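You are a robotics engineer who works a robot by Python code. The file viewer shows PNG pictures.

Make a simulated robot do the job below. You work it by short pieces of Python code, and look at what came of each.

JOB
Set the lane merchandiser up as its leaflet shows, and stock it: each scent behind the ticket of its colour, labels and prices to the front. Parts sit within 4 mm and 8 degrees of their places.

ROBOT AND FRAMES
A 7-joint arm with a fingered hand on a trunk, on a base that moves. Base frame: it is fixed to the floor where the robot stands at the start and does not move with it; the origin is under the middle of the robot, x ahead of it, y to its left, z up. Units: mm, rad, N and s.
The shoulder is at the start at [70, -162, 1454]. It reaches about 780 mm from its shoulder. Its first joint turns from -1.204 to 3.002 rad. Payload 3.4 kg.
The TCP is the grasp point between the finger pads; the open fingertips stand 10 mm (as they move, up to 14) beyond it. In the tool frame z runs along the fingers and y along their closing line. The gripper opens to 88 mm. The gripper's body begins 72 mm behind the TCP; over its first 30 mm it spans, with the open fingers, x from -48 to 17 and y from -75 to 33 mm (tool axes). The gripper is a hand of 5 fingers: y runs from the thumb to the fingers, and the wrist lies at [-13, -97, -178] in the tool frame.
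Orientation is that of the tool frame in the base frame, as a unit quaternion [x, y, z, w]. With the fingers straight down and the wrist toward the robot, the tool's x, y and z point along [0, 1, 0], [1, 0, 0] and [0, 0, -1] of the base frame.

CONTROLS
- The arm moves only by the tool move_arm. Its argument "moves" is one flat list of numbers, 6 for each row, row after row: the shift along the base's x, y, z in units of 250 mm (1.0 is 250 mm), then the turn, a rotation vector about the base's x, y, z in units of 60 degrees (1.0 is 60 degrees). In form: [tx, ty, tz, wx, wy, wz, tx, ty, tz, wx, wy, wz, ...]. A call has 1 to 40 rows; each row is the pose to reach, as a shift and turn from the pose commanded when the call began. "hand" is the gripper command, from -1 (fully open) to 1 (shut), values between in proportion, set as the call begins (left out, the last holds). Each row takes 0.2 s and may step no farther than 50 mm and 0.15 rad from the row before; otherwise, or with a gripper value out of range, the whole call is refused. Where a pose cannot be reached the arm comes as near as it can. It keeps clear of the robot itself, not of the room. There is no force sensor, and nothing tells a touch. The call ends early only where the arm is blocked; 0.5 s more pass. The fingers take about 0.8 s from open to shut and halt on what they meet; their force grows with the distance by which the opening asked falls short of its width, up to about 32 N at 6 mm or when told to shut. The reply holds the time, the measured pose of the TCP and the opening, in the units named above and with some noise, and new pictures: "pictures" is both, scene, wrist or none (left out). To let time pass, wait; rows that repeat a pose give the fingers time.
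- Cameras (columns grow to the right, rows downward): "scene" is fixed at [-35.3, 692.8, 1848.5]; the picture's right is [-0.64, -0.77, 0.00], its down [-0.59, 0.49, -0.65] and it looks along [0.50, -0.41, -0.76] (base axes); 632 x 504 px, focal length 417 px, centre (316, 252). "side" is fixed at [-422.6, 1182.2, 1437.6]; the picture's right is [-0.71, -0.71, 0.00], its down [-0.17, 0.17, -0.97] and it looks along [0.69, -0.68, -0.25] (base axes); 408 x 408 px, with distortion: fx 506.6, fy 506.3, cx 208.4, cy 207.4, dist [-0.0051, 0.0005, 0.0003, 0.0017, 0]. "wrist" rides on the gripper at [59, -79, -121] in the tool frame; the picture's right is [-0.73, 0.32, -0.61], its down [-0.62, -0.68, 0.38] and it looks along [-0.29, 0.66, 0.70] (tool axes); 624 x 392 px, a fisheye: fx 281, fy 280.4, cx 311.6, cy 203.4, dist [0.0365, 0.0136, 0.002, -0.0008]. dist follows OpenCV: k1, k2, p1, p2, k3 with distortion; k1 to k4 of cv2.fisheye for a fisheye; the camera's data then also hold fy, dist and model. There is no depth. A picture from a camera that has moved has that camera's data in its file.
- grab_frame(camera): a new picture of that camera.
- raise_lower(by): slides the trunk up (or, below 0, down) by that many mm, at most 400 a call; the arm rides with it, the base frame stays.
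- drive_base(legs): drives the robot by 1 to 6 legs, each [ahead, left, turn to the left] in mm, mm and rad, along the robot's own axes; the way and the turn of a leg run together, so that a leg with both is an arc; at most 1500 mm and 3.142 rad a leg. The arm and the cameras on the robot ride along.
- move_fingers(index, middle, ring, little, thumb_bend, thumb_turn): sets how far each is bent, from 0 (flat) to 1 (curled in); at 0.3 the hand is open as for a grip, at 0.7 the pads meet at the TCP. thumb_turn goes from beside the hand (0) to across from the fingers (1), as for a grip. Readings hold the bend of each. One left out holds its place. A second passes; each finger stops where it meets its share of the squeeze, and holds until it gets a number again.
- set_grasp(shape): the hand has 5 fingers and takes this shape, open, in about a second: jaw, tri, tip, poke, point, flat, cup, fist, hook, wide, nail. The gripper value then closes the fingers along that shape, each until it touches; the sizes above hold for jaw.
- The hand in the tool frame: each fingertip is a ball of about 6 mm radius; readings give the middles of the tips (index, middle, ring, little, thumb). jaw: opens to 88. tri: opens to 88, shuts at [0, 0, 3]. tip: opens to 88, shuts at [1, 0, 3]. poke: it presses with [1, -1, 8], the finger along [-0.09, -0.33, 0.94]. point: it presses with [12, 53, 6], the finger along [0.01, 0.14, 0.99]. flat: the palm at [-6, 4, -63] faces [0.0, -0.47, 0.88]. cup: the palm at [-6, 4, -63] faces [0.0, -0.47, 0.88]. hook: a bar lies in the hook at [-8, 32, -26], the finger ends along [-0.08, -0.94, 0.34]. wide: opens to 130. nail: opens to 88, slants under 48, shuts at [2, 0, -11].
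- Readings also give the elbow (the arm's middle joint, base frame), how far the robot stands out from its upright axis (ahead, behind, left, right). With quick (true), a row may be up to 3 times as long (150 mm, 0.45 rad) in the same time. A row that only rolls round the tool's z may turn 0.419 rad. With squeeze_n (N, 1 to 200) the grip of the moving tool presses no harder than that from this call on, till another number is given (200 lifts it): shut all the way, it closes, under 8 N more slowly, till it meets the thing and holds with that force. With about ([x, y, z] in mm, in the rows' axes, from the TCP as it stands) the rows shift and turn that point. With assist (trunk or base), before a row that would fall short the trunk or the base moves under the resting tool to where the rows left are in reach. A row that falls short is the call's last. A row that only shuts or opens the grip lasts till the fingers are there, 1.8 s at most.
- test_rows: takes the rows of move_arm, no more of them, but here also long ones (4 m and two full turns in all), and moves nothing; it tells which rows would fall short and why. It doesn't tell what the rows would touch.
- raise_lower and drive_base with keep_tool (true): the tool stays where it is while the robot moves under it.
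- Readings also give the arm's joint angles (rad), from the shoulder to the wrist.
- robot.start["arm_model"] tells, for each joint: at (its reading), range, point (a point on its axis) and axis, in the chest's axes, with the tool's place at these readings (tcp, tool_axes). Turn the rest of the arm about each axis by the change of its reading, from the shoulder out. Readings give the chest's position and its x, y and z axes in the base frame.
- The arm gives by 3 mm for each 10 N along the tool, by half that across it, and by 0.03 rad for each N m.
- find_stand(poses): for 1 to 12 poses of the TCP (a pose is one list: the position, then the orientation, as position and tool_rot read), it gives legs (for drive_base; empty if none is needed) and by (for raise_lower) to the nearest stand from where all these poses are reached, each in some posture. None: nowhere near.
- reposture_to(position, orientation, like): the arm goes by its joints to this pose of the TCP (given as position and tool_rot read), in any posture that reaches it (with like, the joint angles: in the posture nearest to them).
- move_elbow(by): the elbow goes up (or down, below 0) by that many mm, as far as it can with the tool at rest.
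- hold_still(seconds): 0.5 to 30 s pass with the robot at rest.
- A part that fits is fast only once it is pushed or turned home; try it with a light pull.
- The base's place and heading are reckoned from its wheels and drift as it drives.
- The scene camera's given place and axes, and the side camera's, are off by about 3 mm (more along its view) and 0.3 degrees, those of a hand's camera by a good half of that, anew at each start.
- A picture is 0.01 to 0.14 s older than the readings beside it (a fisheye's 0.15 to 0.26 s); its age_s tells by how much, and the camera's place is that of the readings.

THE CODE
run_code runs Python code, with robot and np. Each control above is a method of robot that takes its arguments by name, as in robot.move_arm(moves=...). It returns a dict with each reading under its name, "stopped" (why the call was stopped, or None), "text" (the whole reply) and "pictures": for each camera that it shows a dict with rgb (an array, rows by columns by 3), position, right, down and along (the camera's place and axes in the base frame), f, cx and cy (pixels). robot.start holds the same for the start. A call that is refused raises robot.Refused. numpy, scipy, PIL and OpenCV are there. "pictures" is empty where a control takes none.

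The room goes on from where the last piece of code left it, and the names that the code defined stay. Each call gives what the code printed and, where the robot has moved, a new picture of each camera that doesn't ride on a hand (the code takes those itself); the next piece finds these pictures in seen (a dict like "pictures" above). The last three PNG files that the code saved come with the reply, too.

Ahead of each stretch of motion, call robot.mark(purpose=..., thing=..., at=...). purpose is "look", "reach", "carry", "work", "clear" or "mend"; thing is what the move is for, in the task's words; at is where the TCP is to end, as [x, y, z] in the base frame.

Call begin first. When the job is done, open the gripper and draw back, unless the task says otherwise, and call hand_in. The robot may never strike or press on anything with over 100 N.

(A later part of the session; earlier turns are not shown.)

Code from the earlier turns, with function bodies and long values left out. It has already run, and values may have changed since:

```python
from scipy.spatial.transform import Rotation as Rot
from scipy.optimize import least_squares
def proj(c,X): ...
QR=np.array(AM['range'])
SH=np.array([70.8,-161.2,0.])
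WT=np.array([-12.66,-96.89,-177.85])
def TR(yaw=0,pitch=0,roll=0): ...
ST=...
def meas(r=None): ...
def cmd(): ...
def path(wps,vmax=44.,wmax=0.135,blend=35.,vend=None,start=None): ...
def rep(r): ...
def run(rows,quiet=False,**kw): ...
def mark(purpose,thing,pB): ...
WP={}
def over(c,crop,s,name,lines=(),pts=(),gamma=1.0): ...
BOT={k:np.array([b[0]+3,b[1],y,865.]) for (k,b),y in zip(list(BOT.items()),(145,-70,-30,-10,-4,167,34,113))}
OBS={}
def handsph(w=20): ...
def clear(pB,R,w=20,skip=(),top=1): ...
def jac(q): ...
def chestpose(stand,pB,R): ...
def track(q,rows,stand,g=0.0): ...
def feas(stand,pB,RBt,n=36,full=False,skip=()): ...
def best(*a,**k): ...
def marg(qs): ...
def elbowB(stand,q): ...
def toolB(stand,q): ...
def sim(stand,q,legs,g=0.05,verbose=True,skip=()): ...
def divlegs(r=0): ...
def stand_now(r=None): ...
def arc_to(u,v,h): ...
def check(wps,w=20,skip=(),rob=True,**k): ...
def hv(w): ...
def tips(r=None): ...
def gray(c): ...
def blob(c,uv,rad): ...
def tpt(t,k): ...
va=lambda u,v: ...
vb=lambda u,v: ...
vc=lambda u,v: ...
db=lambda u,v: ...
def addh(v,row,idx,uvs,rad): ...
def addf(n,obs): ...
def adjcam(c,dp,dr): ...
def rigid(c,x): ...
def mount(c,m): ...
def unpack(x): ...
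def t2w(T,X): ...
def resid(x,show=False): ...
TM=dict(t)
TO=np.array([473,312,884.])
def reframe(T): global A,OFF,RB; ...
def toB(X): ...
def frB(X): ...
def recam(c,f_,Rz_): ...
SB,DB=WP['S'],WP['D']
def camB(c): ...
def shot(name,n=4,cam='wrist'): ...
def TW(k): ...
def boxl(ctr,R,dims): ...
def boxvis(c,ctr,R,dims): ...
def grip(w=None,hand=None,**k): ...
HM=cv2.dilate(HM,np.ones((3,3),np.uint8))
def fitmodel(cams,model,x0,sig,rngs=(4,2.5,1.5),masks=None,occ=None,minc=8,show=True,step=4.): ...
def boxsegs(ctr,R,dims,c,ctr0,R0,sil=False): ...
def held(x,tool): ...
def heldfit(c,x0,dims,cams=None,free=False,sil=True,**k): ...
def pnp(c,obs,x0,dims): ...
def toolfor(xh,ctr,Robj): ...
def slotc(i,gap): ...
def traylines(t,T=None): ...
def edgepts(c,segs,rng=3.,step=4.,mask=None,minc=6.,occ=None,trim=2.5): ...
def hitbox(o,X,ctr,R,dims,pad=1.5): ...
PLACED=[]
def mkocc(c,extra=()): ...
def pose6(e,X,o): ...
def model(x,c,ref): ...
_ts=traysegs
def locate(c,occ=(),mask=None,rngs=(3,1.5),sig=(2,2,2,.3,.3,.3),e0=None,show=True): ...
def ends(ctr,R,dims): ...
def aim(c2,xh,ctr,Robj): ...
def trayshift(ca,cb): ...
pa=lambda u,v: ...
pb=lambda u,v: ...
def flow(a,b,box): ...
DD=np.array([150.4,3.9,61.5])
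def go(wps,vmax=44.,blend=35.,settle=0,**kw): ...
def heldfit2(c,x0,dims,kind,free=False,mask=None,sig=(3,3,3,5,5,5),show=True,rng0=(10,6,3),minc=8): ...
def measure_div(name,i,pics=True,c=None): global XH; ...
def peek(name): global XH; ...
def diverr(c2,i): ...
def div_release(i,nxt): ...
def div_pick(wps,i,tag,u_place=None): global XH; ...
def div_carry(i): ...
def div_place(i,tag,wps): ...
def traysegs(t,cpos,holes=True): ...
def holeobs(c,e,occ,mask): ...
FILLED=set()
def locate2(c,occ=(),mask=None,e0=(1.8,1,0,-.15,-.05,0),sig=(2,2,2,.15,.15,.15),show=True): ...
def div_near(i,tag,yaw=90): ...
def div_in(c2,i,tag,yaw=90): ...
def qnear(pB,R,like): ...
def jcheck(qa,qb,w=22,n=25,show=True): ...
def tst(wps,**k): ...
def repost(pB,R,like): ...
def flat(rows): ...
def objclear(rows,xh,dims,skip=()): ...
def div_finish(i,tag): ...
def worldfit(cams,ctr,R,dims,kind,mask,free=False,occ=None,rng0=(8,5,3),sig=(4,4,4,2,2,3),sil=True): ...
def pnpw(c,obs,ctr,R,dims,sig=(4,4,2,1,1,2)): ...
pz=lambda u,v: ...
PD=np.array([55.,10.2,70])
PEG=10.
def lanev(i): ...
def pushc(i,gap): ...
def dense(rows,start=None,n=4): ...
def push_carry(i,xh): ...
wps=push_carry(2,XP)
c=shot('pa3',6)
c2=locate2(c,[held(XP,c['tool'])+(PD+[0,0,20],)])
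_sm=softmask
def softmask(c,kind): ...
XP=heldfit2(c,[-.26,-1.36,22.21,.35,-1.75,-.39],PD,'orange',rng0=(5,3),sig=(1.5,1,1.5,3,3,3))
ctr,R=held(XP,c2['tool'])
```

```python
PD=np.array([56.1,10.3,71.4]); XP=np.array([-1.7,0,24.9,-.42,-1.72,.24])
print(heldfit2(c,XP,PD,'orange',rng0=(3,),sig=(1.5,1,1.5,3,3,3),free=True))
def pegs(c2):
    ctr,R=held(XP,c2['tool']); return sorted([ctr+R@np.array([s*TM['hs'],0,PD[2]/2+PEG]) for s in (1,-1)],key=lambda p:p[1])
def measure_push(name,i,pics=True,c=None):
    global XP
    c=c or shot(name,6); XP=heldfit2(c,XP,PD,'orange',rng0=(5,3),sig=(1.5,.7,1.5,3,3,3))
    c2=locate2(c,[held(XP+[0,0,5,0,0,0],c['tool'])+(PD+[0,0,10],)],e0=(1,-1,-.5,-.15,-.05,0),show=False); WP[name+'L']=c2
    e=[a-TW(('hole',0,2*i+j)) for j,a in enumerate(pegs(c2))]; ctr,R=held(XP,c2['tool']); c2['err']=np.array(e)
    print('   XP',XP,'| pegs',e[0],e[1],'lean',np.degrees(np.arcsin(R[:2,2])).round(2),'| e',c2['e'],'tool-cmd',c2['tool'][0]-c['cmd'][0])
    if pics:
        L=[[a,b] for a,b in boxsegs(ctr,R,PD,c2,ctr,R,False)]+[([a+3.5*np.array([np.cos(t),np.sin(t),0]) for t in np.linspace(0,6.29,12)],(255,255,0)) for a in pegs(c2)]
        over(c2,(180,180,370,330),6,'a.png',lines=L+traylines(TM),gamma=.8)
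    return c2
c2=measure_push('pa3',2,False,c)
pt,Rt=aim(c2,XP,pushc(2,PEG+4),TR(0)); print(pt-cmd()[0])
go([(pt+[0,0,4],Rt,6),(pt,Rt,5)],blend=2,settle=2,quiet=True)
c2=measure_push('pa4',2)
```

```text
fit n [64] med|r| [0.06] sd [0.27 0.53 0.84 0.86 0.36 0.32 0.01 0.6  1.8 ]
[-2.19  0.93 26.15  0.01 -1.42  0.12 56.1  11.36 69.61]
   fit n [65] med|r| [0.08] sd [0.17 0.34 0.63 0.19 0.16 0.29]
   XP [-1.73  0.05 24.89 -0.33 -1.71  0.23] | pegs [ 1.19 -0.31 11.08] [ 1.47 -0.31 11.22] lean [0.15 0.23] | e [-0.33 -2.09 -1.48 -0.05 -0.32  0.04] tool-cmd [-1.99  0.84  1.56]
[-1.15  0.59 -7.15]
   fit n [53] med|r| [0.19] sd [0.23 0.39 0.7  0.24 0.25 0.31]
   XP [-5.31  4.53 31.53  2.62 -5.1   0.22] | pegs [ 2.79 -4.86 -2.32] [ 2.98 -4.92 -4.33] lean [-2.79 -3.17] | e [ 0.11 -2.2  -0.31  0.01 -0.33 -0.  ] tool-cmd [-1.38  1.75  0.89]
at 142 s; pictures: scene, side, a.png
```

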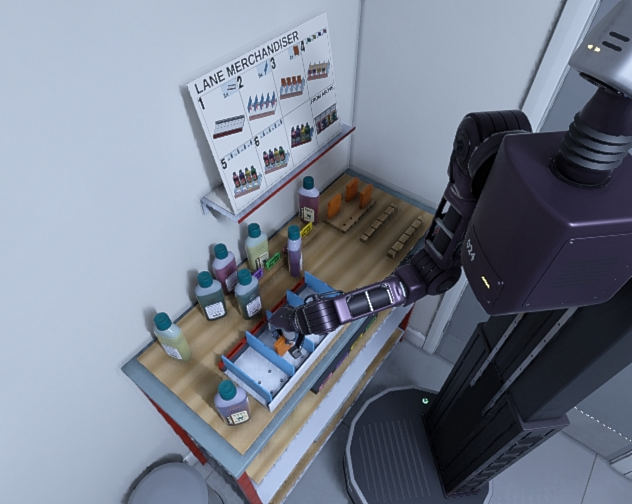

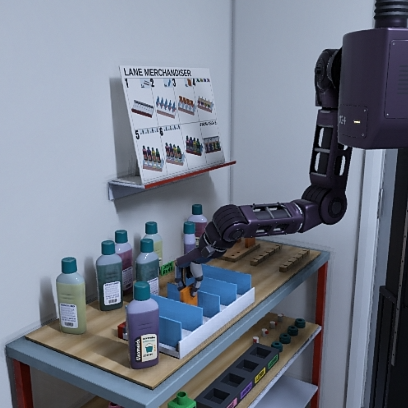

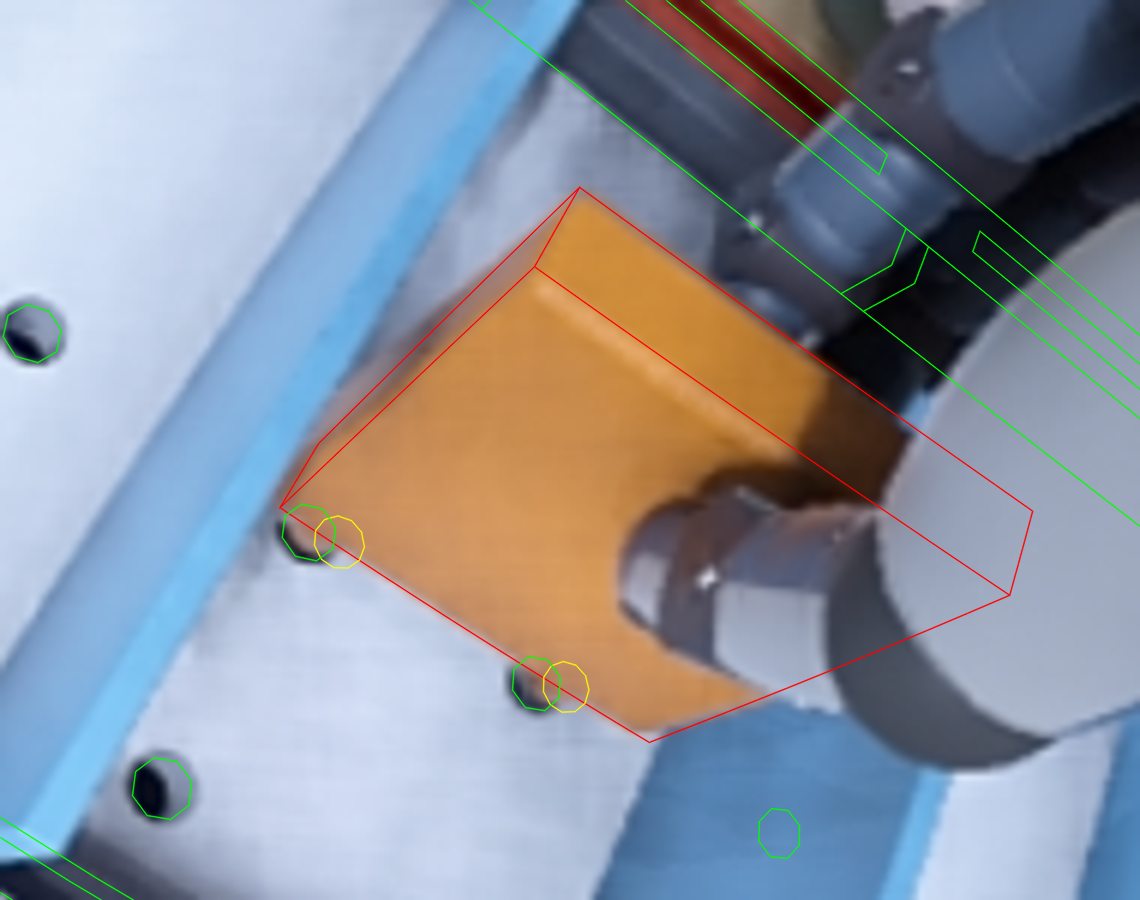

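```python
def fitmodel(cams,model,x0,sig,rngs=(4,2.5,1.5),masks=None,occ=None,minc=8,show=True,step=4.,prior=None):
    x=np.array(x0,float); x0=np.array(x0 if prior is None else prior,float); sig=np.array(sig,float)
    for rng in rngs:
        ref=x.copy(); E=[]
        for j,c in enumerate(cams):
            e=edgepts(c,model(x,c,ref),rng,step=step,mask=(masks[j] if masks else None),occ=(lambda X,c=c:occ(c,X)) if occ else None,minc=minc)
            if e: E.append((c,)+tuple(np.array([a[k] for a in e]) for k in range(5)))
        sc_=max(.35,rng*.2)
        def f(y,raw=False):
            rs=[]
            for c,i,t_,uv,n,g in E:
                S_=np.array([s[:2] for s in model(y,c,ref)],float)[i]; X=S_[:,0]+(S_[:,1]-S_[:,0])*t_[:,None]
                r_=((proj(c,X)-uv)*n).sum(1); z=r_/sc_
                rs.append(r_ if raw else np.sign(z)*np.sqrt(np.log1p(z*z))*np.minimum(g/25,1))
            return rs if raw else np.concatenate(rs+[(y-x0)/sig])
        s=least_squares(f,x,x_scale=sig); x=s.x
    sd_=np.sqrt(np.diag(np.linalg.pinv(s.jac.T@s.jac)))
    if show: print('   fit n',[len(r) for r in f(x,True)],'med|r|',[float(np.median(np.abs(r)).round(2)) for r in f(x,True)],'sd',sd_)
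    return x
def traysegs(t,cpos,holes=True):
    S=_ts(t,cpos,holes); S.pop(1); return S
def pushfit(c,x0,prior=None,sig=(1.,.5,1.,2.5,2.5,2.5),rngs=(3,2,1.5),show=True):
    Ed=[((1,-1,1),(-1,-1,1)),((-1,-1,1),(-1,-1,-1)),((1,1,-1),(-1,1,-1)),((1,1,-1),(1,-1,-1)),((1,1,-1),(1,1,1)),((1,-1,-1),(1,-1,1))]
    def model(x,cc,ref):
        a,R=held(x,c['tool']); P=lambda s,k:a+R@(np.array(s)*(PD/2-k)); 
        return [(P(e0,k),P(e1,k)) for (e0,e1),k in zip(Ed,[0,0,0,0,0,np.array([.3,0,0])])]
    return fitmodel([c],model,x0,sig,rngs=rngs,masks=[HM],step=2.5,prior=prior,show=show)
def measure_push(name,i,pics=True,c=None):
    global XP
    c=c or shot(name,6); XP=pushfit(c,XP)
    c2=locate2(c,[held(XP+[0,0,5,0,0,0],c['tool'])+(PD+[0,0,10],)],e0=(1,-1,-.5,-.15,-.05,0),show=False); WP[name+'L']=c2
    e=[a-TW(('hole',0,2*i+j)) for j,a in enumerate(pegs(c2))]; ctr,R=held(XP,c2['tool']); c2['err']=np.array(e)
    print('   XP',XP,'| pegs',e[0],e[1],'lean',np.degrees(np.arcsin(R[:2,2])).round(2),'| e',c2['e'],'tool-cmd',c2['tool'][0]-c['cmd'][0])
    if pics:
        L=[[a,b] for a,b in boxsegs(ctr,R,PD,c2,ctr,R,False)]+[([a+3.5*np.array([np.cos(t),np.sin(t),0]) for t in np.linspace(0,6.29,12)],(255,255,0)) for a in pegs(c2)]
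        over(c2,(180,180,370,330),6,'a.png',lines=L+traylines(TM),gamma=.8)
    return c2
XP=np.array([-1.73,.05,24.89,-.33,-1.71,.23]); measure_push('pa3',2,False,WP['pa3']); c2=measure_push('pa4',2,True,WP['pa4'])
over(c2,(215,245,295,310),12,'b.png',gamma=.8);
```

```text
fit n [99] med|r| [0.18] sd [0.12 0.21 0.4  0.14 0.11 0.2 ]
   XP [-1.68  0.21 25.21 -0.32 -2.01  0.65] | pegs [ 0.92 -0.44 10.91] [ 1.41 -0.44 10.88] lean [ 0.36 -0.07] | e [ 0.82 -2.   -1.23 -0.06 -0.1  -0.03] tool-cmd [-2.58  0.87  1.62]
   fit n [99] med|r| [0.24] sd [0.14 0.22 0.41 0.14 0.12 0.19]
   XP [-2.03  0.43 25.14  0.18 -3.18 -0.21] | pegs [ 0.54 -0.31  3.47] [ 0.5  -0.32  2.69] lean [-0.11 -1.25] | e [ 1.18 -2.03 -0.03 -0.   -0.11 -0.06] tool-cmd [-1.91  1.71  0.9 ]
at 142 s; pictures: a.png, b.png
```

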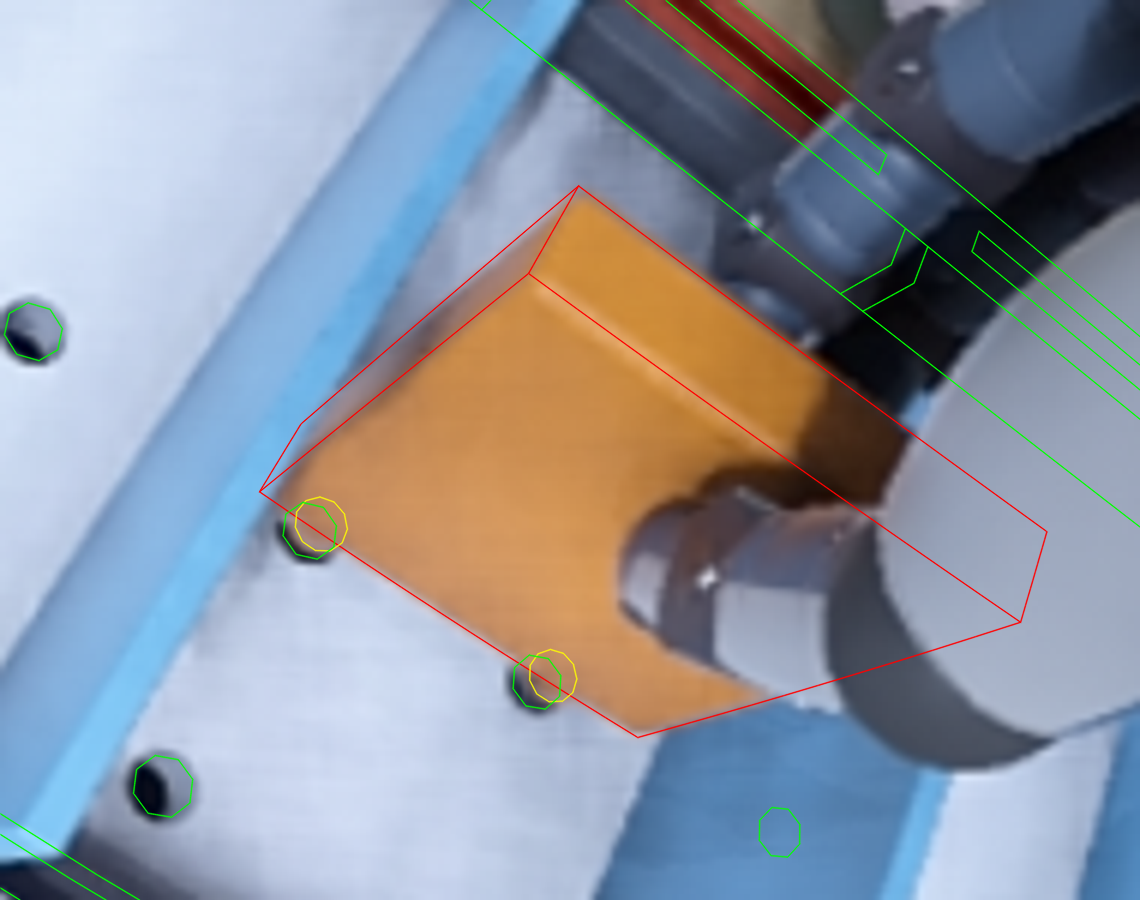

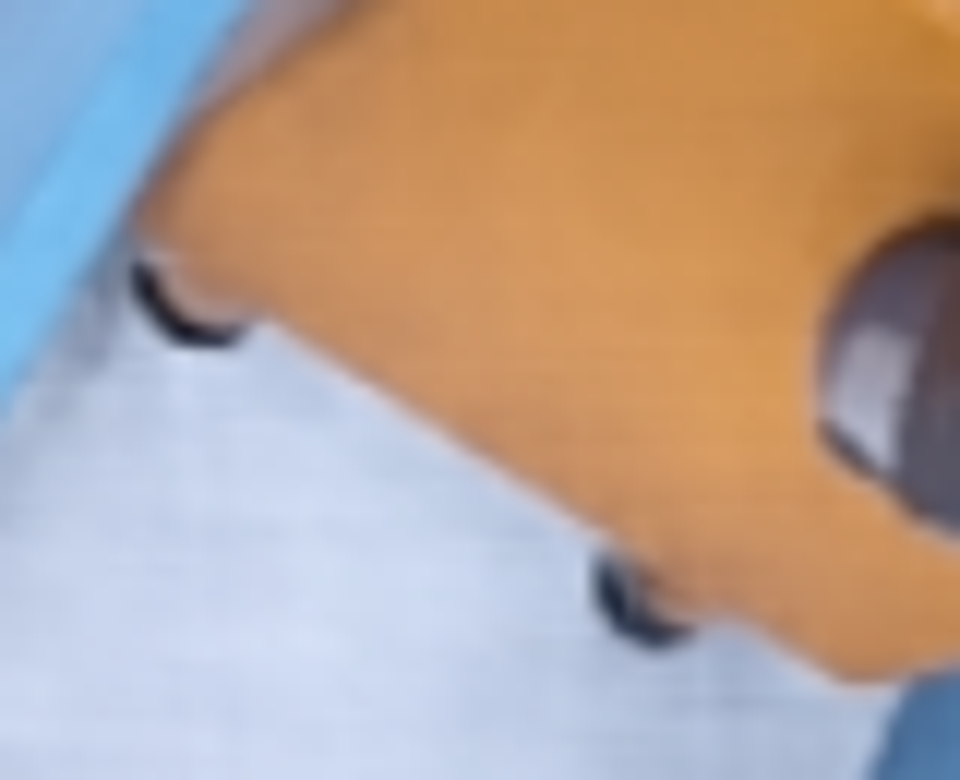

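```python
p,R=cmd(); e=c2['err'].mean(0); p=p-[e[0]*.8,e[1]*.8,e[2]]
run([(p+[0,0,d],R) for d in (2,0,-2.5,-5.5,-5.5,-5.5)],quiet=True)
c2=measure_push('pa5',2)
```

```text
fit n [83] med|r| [0.25] sd [0.15 0.24 0.44 0.16 0.16 0.22]
   XP [-2.55  0.6  25.19  0.33 -4.17 -0.36] | pegs [ 0.89 -0.81 -5.31] [ 0.76 -0.83 -6.7 ] lean [-0.22 -2.21] | e [ 0.34 -3.31 -1.06  0.07 -0.11  0.03] tool-cmd [-1.29  2.22  0.43]
at 143 s; pictures: scene, side, a.png
```

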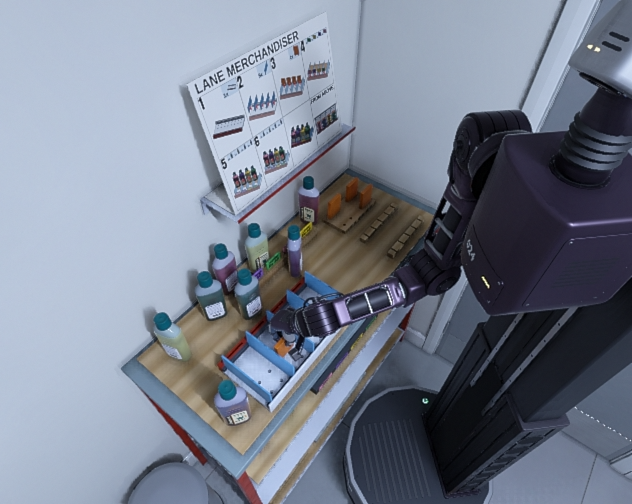

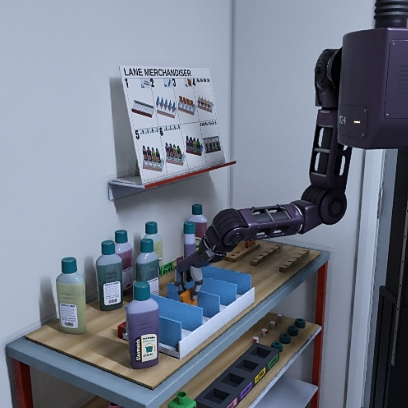

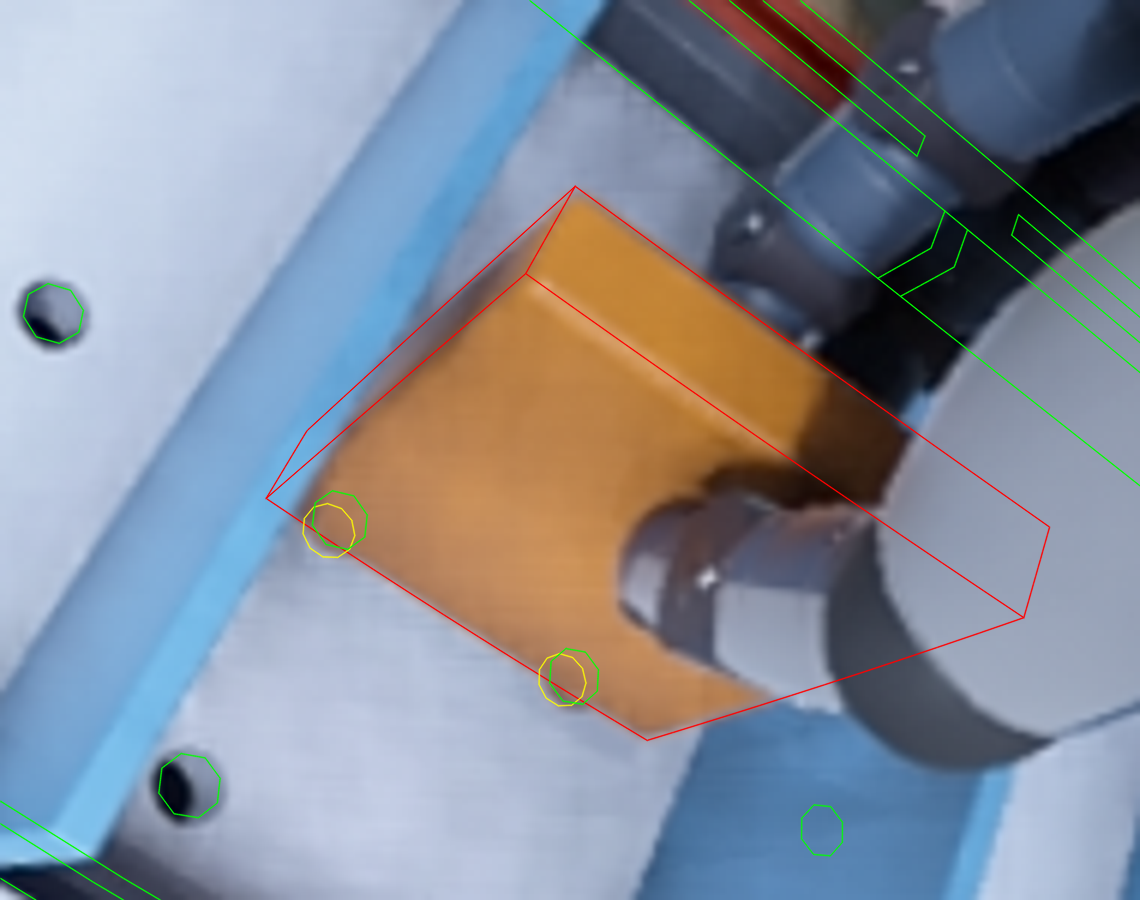

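```python
def pushfit(c,x0,prior=None,sig=(1.,.5,1.,2.5,2.5,2.5),rngs=(3,2,1.5),show=True):
    Ed=[((1,-1,1),(-1,-1,1)),((-1,-1,1),(-1,-1,-1)),((1,1,-1),(-1,1,-1)),((1,1,-1),(1,-1,-1)),((1,1,-1),(1,1,1)),((1,-1,-1),(1,-1,1))]
    def model(x,cc,ref):
        a,R=held(x,c['tool']); P=lambda s,k:a+R@(np.array(s)*(PD/2-k)); 
        return [(P(e0,k),P(e1,k)) for (e0,e1),k in zip(Ed,[0,0,0,0,0,np.array([.3,0,0])])]
    return fitmodel([c],model,x0,sig,rngs=rngs,masks=[HM],step=2.5,prior=prior,show=show,occ=lambda cc,X:any(hitbox(cc['position'],X,*b,pad=4.5) for b in PLACED))
def push_home(i,depth):
    p,R=cmd(); p=p-[0,0,depth]; mark('work','back stop',p)
    r=run([(p+[0,0,d],R) for d in (1.5,-1.5,-3)])
    mark('clear','back stop',p+[0,0,45]); grip(28)
    PLACED.append((pushc(i,0),TR(0),PD)); FILLED.update({(0,2*i),(0,2*i+1)}); OBS['s%d'%i]=((468,lanev(i)-28,884),(478,lanev(i)+28,955.5)); return cmd()
p,R=push_home(2,4)
PC={'B':[669.5,-126.5],'C':[614.5,-226.5],'D':[669.5,-226.5]}
def push_reach(k):
    p,R=cmd(); u,v=PC[k]
    return [(p+[0,0,48],R,30),([500,min(p[1]-60,150),995],TR(0,8)),([u-35,v+70,990],TR(0,3)),([u,v,975],TR(0))]
wps=push_reach('C'); check(wps,w=28,skip=('s2',),blend=15)
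```

```text
t 144.2 p [473.  351.4 941.4] err [-1.7 -0.1 -0.1] rot err [ 0.33 -0.07 -0.21] grip 9.8 stopped None
   q [ 0.01 -0.01 -0.3   1.57 -0.59 -1.26  1.18] elbow [ 249.  104. 1146.] chest [  77.  141. 1454.]
   tips [[6.9, 20.2, 3.9], [-7.5, 20.2, 3.8], [-21.2, -5.9, -48.2], [-30.9, -7.0, -52.5], [-0.3, -20.4, 1.7]] bend [0.57, 0.58, 0.96, 0.97, 0.57, 1.0] w 28.2
rows 17 marg 0.03 j 6 q2min -0.03 qend [-1.03  1.11  0.11  1.1   0.63  0.08  1.12] hand (11.7, 'd2') arm 146
   every row is in reach
at 146 s; pictures: scene, side
```

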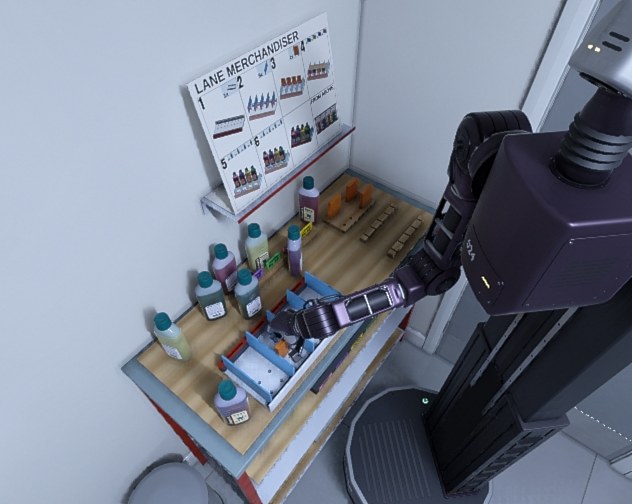

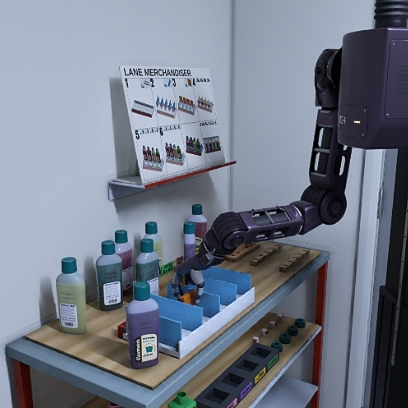

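```python
import inspect
print(cmd()); print(meas())
```

```text
(array([474.65, 351.53, 941.49]), array([[-0.  ,  1.  ,  0.  ],
       [ 1.  ,  0.  ,  0.03],
       [ 0.03,  0.  , -1.  ]]))
(array([472.67, 351.91, 941.06]), array([[ 0.  ,  1.  ,  0.  ],
       [ 1.  , -0.  ,  0.03],
       [ 0.03,  0.  , -1.  ]]))
at 146 s; pictures: none, as the robot has not moved
```

```python
cs=shot('s',4,'scene'); cd=shot('d',4,'side'); cw=shot('w',4)
over(cs,(0,0,632,504),2,'a.png'); over(cd,(0,0,408,408),3,'b.png'); over(cw,(0,0,624,392),2,'c.png',gamma=.8)
print(OBS); print(BOT); print(PC); print(stand_now()); print(ST['last']['joint angles'])
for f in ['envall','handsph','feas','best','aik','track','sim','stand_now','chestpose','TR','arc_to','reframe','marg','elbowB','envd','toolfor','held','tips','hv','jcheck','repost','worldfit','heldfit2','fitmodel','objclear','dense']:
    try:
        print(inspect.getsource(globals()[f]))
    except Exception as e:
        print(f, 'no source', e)
```

```text
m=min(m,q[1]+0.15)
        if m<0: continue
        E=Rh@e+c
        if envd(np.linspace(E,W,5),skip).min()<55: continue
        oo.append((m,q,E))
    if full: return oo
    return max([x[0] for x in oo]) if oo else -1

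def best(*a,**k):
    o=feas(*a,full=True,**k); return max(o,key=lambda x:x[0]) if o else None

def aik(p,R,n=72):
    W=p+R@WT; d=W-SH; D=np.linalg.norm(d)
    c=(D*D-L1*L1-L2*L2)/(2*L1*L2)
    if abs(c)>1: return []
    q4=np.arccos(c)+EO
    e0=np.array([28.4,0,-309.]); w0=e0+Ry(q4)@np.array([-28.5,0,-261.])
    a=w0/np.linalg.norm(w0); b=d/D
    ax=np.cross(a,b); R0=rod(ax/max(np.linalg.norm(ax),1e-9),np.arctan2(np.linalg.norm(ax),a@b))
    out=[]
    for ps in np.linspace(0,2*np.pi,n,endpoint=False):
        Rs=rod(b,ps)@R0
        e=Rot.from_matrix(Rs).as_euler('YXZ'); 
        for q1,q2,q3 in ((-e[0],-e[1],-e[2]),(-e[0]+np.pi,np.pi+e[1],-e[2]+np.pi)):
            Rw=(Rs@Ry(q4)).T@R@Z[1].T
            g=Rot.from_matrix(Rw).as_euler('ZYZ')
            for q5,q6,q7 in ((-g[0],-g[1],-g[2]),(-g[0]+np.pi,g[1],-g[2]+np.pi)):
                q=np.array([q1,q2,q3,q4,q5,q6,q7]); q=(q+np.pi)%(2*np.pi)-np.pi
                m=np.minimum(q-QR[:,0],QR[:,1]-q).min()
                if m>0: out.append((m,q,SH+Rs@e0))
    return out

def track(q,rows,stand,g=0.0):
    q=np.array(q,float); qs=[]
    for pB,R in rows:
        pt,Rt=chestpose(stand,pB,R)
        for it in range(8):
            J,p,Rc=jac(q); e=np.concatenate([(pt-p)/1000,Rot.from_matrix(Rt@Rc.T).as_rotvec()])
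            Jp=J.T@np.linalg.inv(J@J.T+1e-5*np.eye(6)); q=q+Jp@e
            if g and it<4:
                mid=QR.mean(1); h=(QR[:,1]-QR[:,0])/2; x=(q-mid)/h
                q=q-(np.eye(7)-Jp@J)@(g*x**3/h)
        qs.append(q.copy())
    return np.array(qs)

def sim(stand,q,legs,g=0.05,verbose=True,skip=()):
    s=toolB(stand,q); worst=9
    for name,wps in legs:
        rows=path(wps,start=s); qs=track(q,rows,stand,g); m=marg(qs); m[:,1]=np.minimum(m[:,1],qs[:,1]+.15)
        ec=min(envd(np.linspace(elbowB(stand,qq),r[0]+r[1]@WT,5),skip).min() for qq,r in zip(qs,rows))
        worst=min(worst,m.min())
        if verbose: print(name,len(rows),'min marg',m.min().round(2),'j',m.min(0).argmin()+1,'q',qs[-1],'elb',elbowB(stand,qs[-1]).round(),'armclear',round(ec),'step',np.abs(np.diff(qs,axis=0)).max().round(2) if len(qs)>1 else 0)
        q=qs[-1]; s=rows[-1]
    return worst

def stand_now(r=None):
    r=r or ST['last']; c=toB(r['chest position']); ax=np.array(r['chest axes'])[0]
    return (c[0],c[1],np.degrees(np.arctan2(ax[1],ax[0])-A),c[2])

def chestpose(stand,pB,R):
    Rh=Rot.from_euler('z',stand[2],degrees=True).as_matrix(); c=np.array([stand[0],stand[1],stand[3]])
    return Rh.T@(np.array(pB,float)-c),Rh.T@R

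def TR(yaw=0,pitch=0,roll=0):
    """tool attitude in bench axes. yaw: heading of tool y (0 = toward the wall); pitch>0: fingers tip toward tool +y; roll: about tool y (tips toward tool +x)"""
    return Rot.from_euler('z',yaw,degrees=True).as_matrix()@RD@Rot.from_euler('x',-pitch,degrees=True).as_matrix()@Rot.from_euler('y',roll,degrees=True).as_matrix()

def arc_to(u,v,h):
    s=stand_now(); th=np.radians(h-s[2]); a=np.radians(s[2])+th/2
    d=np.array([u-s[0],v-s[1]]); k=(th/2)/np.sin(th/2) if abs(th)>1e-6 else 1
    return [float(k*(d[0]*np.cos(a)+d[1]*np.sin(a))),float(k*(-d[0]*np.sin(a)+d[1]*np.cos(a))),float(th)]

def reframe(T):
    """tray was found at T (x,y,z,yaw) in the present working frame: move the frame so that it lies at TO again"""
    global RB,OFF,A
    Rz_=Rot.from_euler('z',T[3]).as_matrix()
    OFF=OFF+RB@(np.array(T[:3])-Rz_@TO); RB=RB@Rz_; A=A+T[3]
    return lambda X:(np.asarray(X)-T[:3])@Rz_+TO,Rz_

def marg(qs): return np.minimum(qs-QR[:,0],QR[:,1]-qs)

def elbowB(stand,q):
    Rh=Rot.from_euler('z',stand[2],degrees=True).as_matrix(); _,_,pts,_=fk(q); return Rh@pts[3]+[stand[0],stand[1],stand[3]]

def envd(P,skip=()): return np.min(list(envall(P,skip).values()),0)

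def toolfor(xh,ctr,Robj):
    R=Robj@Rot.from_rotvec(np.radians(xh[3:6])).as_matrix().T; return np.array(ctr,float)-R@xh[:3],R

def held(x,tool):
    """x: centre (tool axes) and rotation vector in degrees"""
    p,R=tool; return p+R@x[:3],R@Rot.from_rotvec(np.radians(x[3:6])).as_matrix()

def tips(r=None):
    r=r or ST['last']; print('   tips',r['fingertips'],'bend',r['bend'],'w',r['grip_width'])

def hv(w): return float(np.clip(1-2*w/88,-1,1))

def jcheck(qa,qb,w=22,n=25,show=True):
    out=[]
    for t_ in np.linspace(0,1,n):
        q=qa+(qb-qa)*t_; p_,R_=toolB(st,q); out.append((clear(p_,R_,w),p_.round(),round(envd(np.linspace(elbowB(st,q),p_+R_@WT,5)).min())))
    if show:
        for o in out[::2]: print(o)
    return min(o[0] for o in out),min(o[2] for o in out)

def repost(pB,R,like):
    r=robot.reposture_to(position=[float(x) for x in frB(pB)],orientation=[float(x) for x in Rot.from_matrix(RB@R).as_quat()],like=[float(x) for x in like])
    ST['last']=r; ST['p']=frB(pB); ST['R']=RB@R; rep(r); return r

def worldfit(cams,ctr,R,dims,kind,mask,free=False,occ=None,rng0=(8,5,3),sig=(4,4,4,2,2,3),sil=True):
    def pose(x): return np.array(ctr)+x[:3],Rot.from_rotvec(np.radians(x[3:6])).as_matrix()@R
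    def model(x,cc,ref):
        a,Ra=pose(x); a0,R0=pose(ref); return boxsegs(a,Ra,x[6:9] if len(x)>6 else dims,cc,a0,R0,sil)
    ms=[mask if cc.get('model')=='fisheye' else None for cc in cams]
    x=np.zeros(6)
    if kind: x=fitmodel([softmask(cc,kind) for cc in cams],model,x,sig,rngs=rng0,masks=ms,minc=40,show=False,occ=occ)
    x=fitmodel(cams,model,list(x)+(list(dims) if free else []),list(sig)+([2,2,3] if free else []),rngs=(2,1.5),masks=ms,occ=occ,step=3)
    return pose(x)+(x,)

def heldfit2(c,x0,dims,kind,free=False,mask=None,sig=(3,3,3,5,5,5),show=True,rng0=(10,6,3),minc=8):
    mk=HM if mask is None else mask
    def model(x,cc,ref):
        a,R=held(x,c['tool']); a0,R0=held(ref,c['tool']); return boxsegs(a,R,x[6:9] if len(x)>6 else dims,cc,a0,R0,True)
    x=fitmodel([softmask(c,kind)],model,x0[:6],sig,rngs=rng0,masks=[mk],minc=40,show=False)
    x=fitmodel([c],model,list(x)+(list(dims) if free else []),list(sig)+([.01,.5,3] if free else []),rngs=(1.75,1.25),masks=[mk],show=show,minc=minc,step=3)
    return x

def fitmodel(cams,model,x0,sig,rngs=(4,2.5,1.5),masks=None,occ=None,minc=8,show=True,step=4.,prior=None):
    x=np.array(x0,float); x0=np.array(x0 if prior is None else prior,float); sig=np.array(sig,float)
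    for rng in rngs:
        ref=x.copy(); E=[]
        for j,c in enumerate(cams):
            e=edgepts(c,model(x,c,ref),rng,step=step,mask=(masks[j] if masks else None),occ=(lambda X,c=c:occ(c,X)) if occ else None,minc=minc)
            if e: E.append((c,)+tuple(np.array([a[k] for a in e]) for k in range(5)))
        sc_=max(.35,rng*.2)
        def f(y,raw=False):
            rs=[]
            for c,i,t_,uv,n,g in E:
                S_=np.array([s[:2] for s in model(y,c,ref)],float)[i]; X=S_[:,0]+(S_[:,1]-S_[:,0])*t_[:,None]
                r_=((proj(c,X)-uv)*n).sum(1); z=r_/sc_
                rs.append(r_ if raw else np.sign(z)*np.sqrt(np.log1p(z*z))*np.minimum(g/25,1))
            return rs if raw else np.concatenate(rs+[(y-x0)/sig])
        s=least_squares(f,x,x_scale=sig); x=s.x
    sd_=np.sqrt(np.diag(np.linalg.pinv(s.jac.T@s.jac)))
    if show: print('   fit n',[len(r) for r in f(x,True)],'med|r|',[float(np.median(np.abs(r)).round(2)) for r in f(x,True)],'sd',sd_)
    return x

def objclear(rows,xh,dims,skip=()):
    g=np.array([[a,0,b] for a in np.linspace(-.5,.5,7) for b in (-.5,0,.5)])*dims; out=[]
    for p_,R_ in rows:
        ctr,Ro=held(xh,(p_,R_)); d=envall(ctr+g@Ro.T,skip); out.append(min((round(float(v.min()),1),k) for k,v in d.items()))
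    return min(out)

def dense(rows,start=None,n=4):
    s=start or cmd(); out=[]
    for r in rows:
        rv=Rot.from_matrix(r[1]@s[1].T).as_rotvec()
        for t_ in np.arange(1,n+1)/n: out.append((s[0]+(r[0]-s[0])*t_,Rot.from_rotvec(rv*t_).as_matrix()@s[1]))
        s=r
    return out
at 146 s; pictures: a.png, b.png, c.png
```

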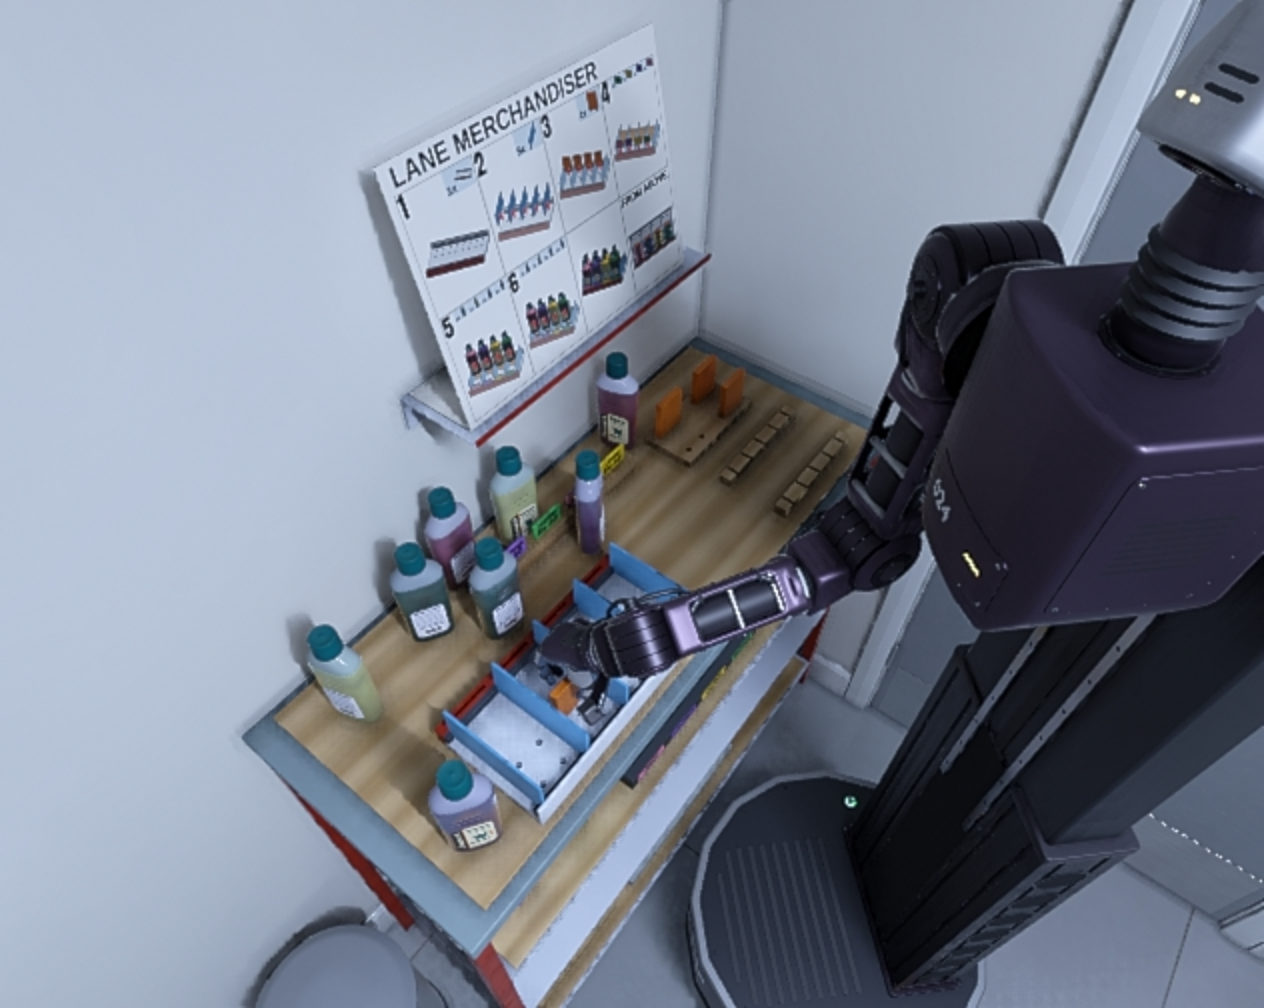

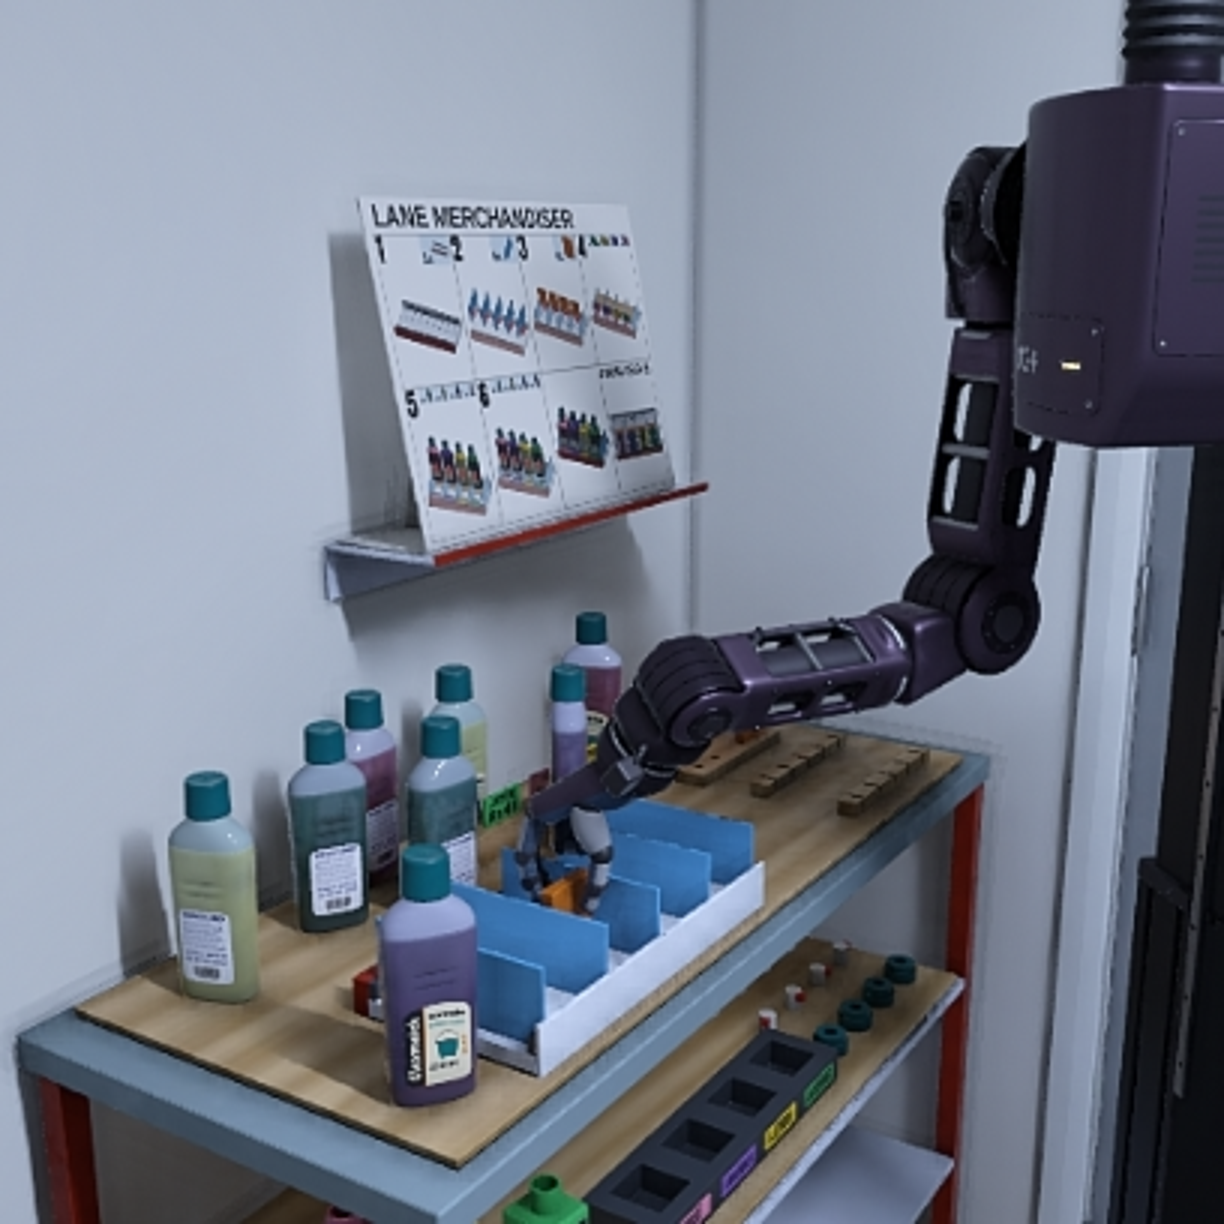

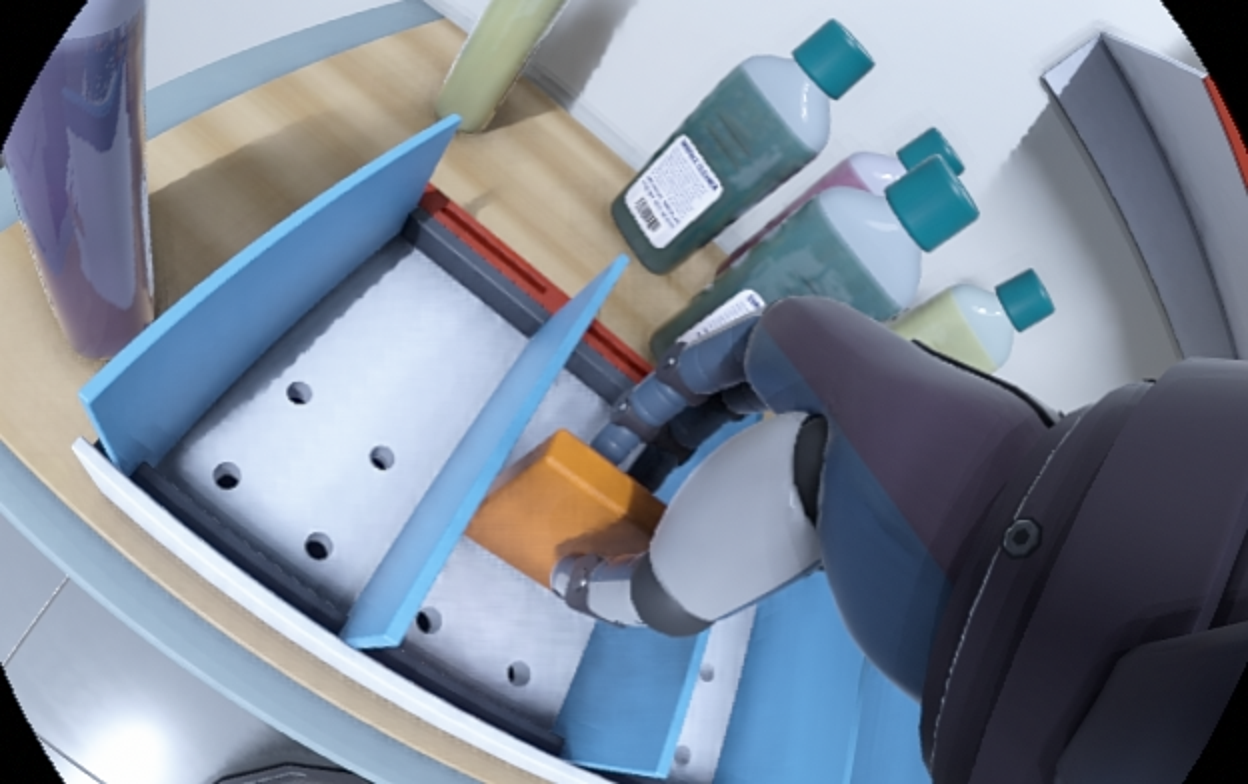

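```python
print(OBS); print(BOT); print(PC); print(stand_now()); print(ST['last']['joint angles']); print(QR, WT, SH)
for k in 'BCD':
    print(k); check(push_reach(k),w=28,skip=('p'+k,'s2'),rob=False)
```

```text
{'tick': ((670, -16, 865), (682, 268, 934)), 'd0': ((413, 153, 884), (565, 158, 946)), 'd1': ((413, np.float64(231.7612461266806), 884), (565, np.float64(235.7612461266806), 946)), 'd2': ((413, np.float64(310.0), 884), (565, np.float64(314.0), 946)), 'd3': ((413, np.float64(388.2387538733194), 884), (565, np.float64(392.2387538733194), 946)), 'd4': ((413, np.float64(466.4775077466388), 884), (565, np.float64(470.4775077466388), 946)), 'pB': ((660, -154, 881), (672, -98, 951)), 'pC': ((605, -254, 881), (617, -198, 951)), 'pD': ((660, -254, 881), (672, -198, 951)), 'rack': ((425, -290, 865), (540, -92, 882)), 's2': ((468, np.float64(323.1193769366597), 884), (478, np.float64(379.1193769366597), 955.5))}
{'purpleA': array([460.07, 533.16, 144.7 , 865.  ]), 'yellowA': array([689.39, 509.48, -70.3 , 865.  ]), 'greenA': array([701.19, 372.57, -30.3 , 865.  ]), 'greenB': array([630.52, 307.27, -10.3 , 865.  ]), 'pinkA': array([734.87, 285.63,  -4.3 , 865.  ]), 'yellowB': array([717.8, 180. , 166.7, 865. ]), 'purpleB': array([628.44, 121.68,  33.7 , 865.  ]), 'pinkB': array([723.17, -60.57, 112.7 , 865.  ])}
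{'B': [669.5, -126.5], 'C': [614.5, -226.5], 'D': [669.5, -226.5]}
(np.float64(77.47587041994252), np.float64(140.92911986374793), np.float64(44.40173066730892), np.float64(1454.3648236193314))
[0.007, -0.014, -0.295, 1.566, -0.59, -1.257, 1.176]
[[-1.15  2.97]
 [-0.4   2.57]
 [-2.57  2.57]
 [ 0.03  2.51]
 [-2.86  2.86]
 [-1.41  1.41]
 [-3.    3.  ]] [ -12.66  -96.89 -177.85] [  70.8 -161.2    0. ]
B
rows 16 marg 0.03 j 6 q2min -0.02 qend [-0.71  1.03  0.19  1.25  0.75 -0.33  0.77] hand (11.7, 'd2') arm 88
C
rows 17 marg 0.03 j 6 q2min -0.02 qend [-1.03  1.11  0.11  1.1   0.63  0.08  1.12] hand (11.7, 'd2') arm 146
D
rows 18 marg 0.03 j 6 q2min -0.02 qend [-0.47  1.29 -0.68  0.8   0.78  0.25  1.31] hand (11.7, 'd2') arm 96
at 146 s; pictures: none, as the robot has not moved
```

```python
def trip(k,i,roll=0):
    p,R=cmd(); u,v=PC[k]; R0=TR(0,0,roll)
    pt,Rt=toolfor(XP,pushc(i,0),TR(0)); 
    w=[(p+[0,0,48],R,30),([500,min(p[1]-60,150),995],TR(0,8,roll/2)),([u-35,v+70,990],TR(0,3,roll)),([u,v,975],R0),([u,v,938],R0),([u,v,980],R0),
       ([545,max(v+70,-60),1012],TR(0,8,roll)),([500,min(110,pt[1]-110),1036],TR(0,12,roll)),([482,pt[1]-40,1036],TR(0,8,roll)),([478,pt[1],1030],TR(0,3,roll),25),(pt+[0,0,25],R0,25),(pt,R0,20)]
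    return w
st=stand_now(); q0=np.array(ST['last']['joint angles'])
for k in 'BCD':
  for i in (0,1,3):
    w=trip(k,i); rows=path(w,blend=12); qs=track(q0,rows,st,0.05); m=marg(qs)
    r,_=tst(w,blend=12)
    print(k,i,'marg',m[5:].min().round(2),'q6max',qs[:,5].max().round(2),'end',qs[-1],r['text'].split('\n')[0][:200])
```

```text
B 0 marg 0.17 q6max -0.05 end [-0.16  0.28  0.77  1.82 -0.19 -1.01  1.1 ] every row is in reach
B 1 marg 0.12 q6max -0.05 end [ 0.02  0.14  0.7   1.67 -0.32 -1.07  1.09] every row is in reach
B 3 marg 0.13 q6max -0.05 end [ 0.42 -0.1   0.62  1.15 -0.52 -1.08  1.25] would fall short: row 31, 32, 33, 34 (row 31: the arm would meet the robot's body; short by 29.0 mm and 0.035 rad; another posture of the arm reaches the last pose; with assist the robot looks for a p
C 0 marg 0.18 q6max 0.27 end [-0.16  0.28  0.77  1.82 -0.19 -1.01  1.1 ] every row is in reach
C 1 marg 0.11 q6max 0.27 end [ 0.02  0.14  0.7   1.67 -0.32 -1.07  1.09] every row is in reach
C 3 marg 0.13 q6max 0.27 end [ 0.42 -0.1   0.62  1.15 -0.52 -1.08  1.25] would fall short: row 33, 34, 35, 36 (row 33: the arm would meet the robot's body; short by 13.0 mm and 0.0 rad; another posture of the arm reaches the last pose; with assist the robot looks for a pla
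D 0 marg 0.24 q6max 0.45 end [-0.16  0.1   0.93  1.82 -0.21 -0.92  0.89] every row is in reach
D 1 marg 0.24 q6max 0.45 end [ 0.01 -0.01  0.84  1.67 -0.37 -0.98  0.93] every row is in reach
D 3 marg 0.16 q6max 0.45 end [ 0.41 -0.17  0.72  1.15 -0.6  -1.02  1.18] would fall short: row 34, 35, 36, 37 (row 34: the arm would meet the robot's body; short by 12.0 mm and 0.0 rad; another posture of the arm reaches the last pose; with assist the robot looks for a pla
at 146 s; pictures: scene, side
```

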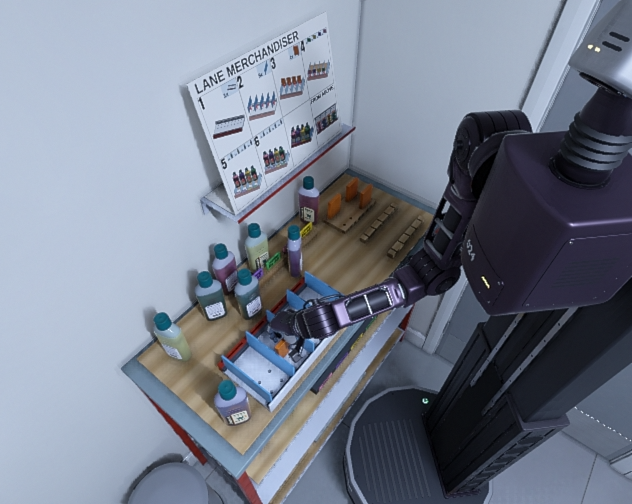

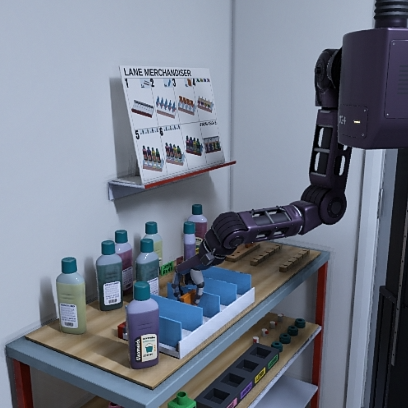

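```python
wps=push_reach('C')
mark('reach','back stop',wps[-1][0])
r=go(wps,settle=2)
c=shot('hC',4)
L=[]
for k,(u,v) in PC.items():
    ctr=np.array([u-3,v,916.]); L+=[[a,b] for a,b in boxsegs(ctr,TR(0),PD,c,ctr,TR(0),False)]
over(c,(100,100,420,360),4,'a.png',lines=L,gamma=.8)
print(r['joint angles'])
```

```text
t 150.4 p [ 615.1 -227.2  972.5] err [ 0.6 -0.7 -2.5] rot err [ 0.15 -0.18 -0.08] grip 28.7 stopped None
   q [-1.02  1.1   0.13  1.11  0.57  0.06  1.17] elbow [ 362. -196. 1361.] chest [  78.  138. 1454.]
[-1.023, 1.103, 0.129, 1.112, 0.567, 0.056, 1.168]
at 150 s; pictures: scene, side, a.png
```

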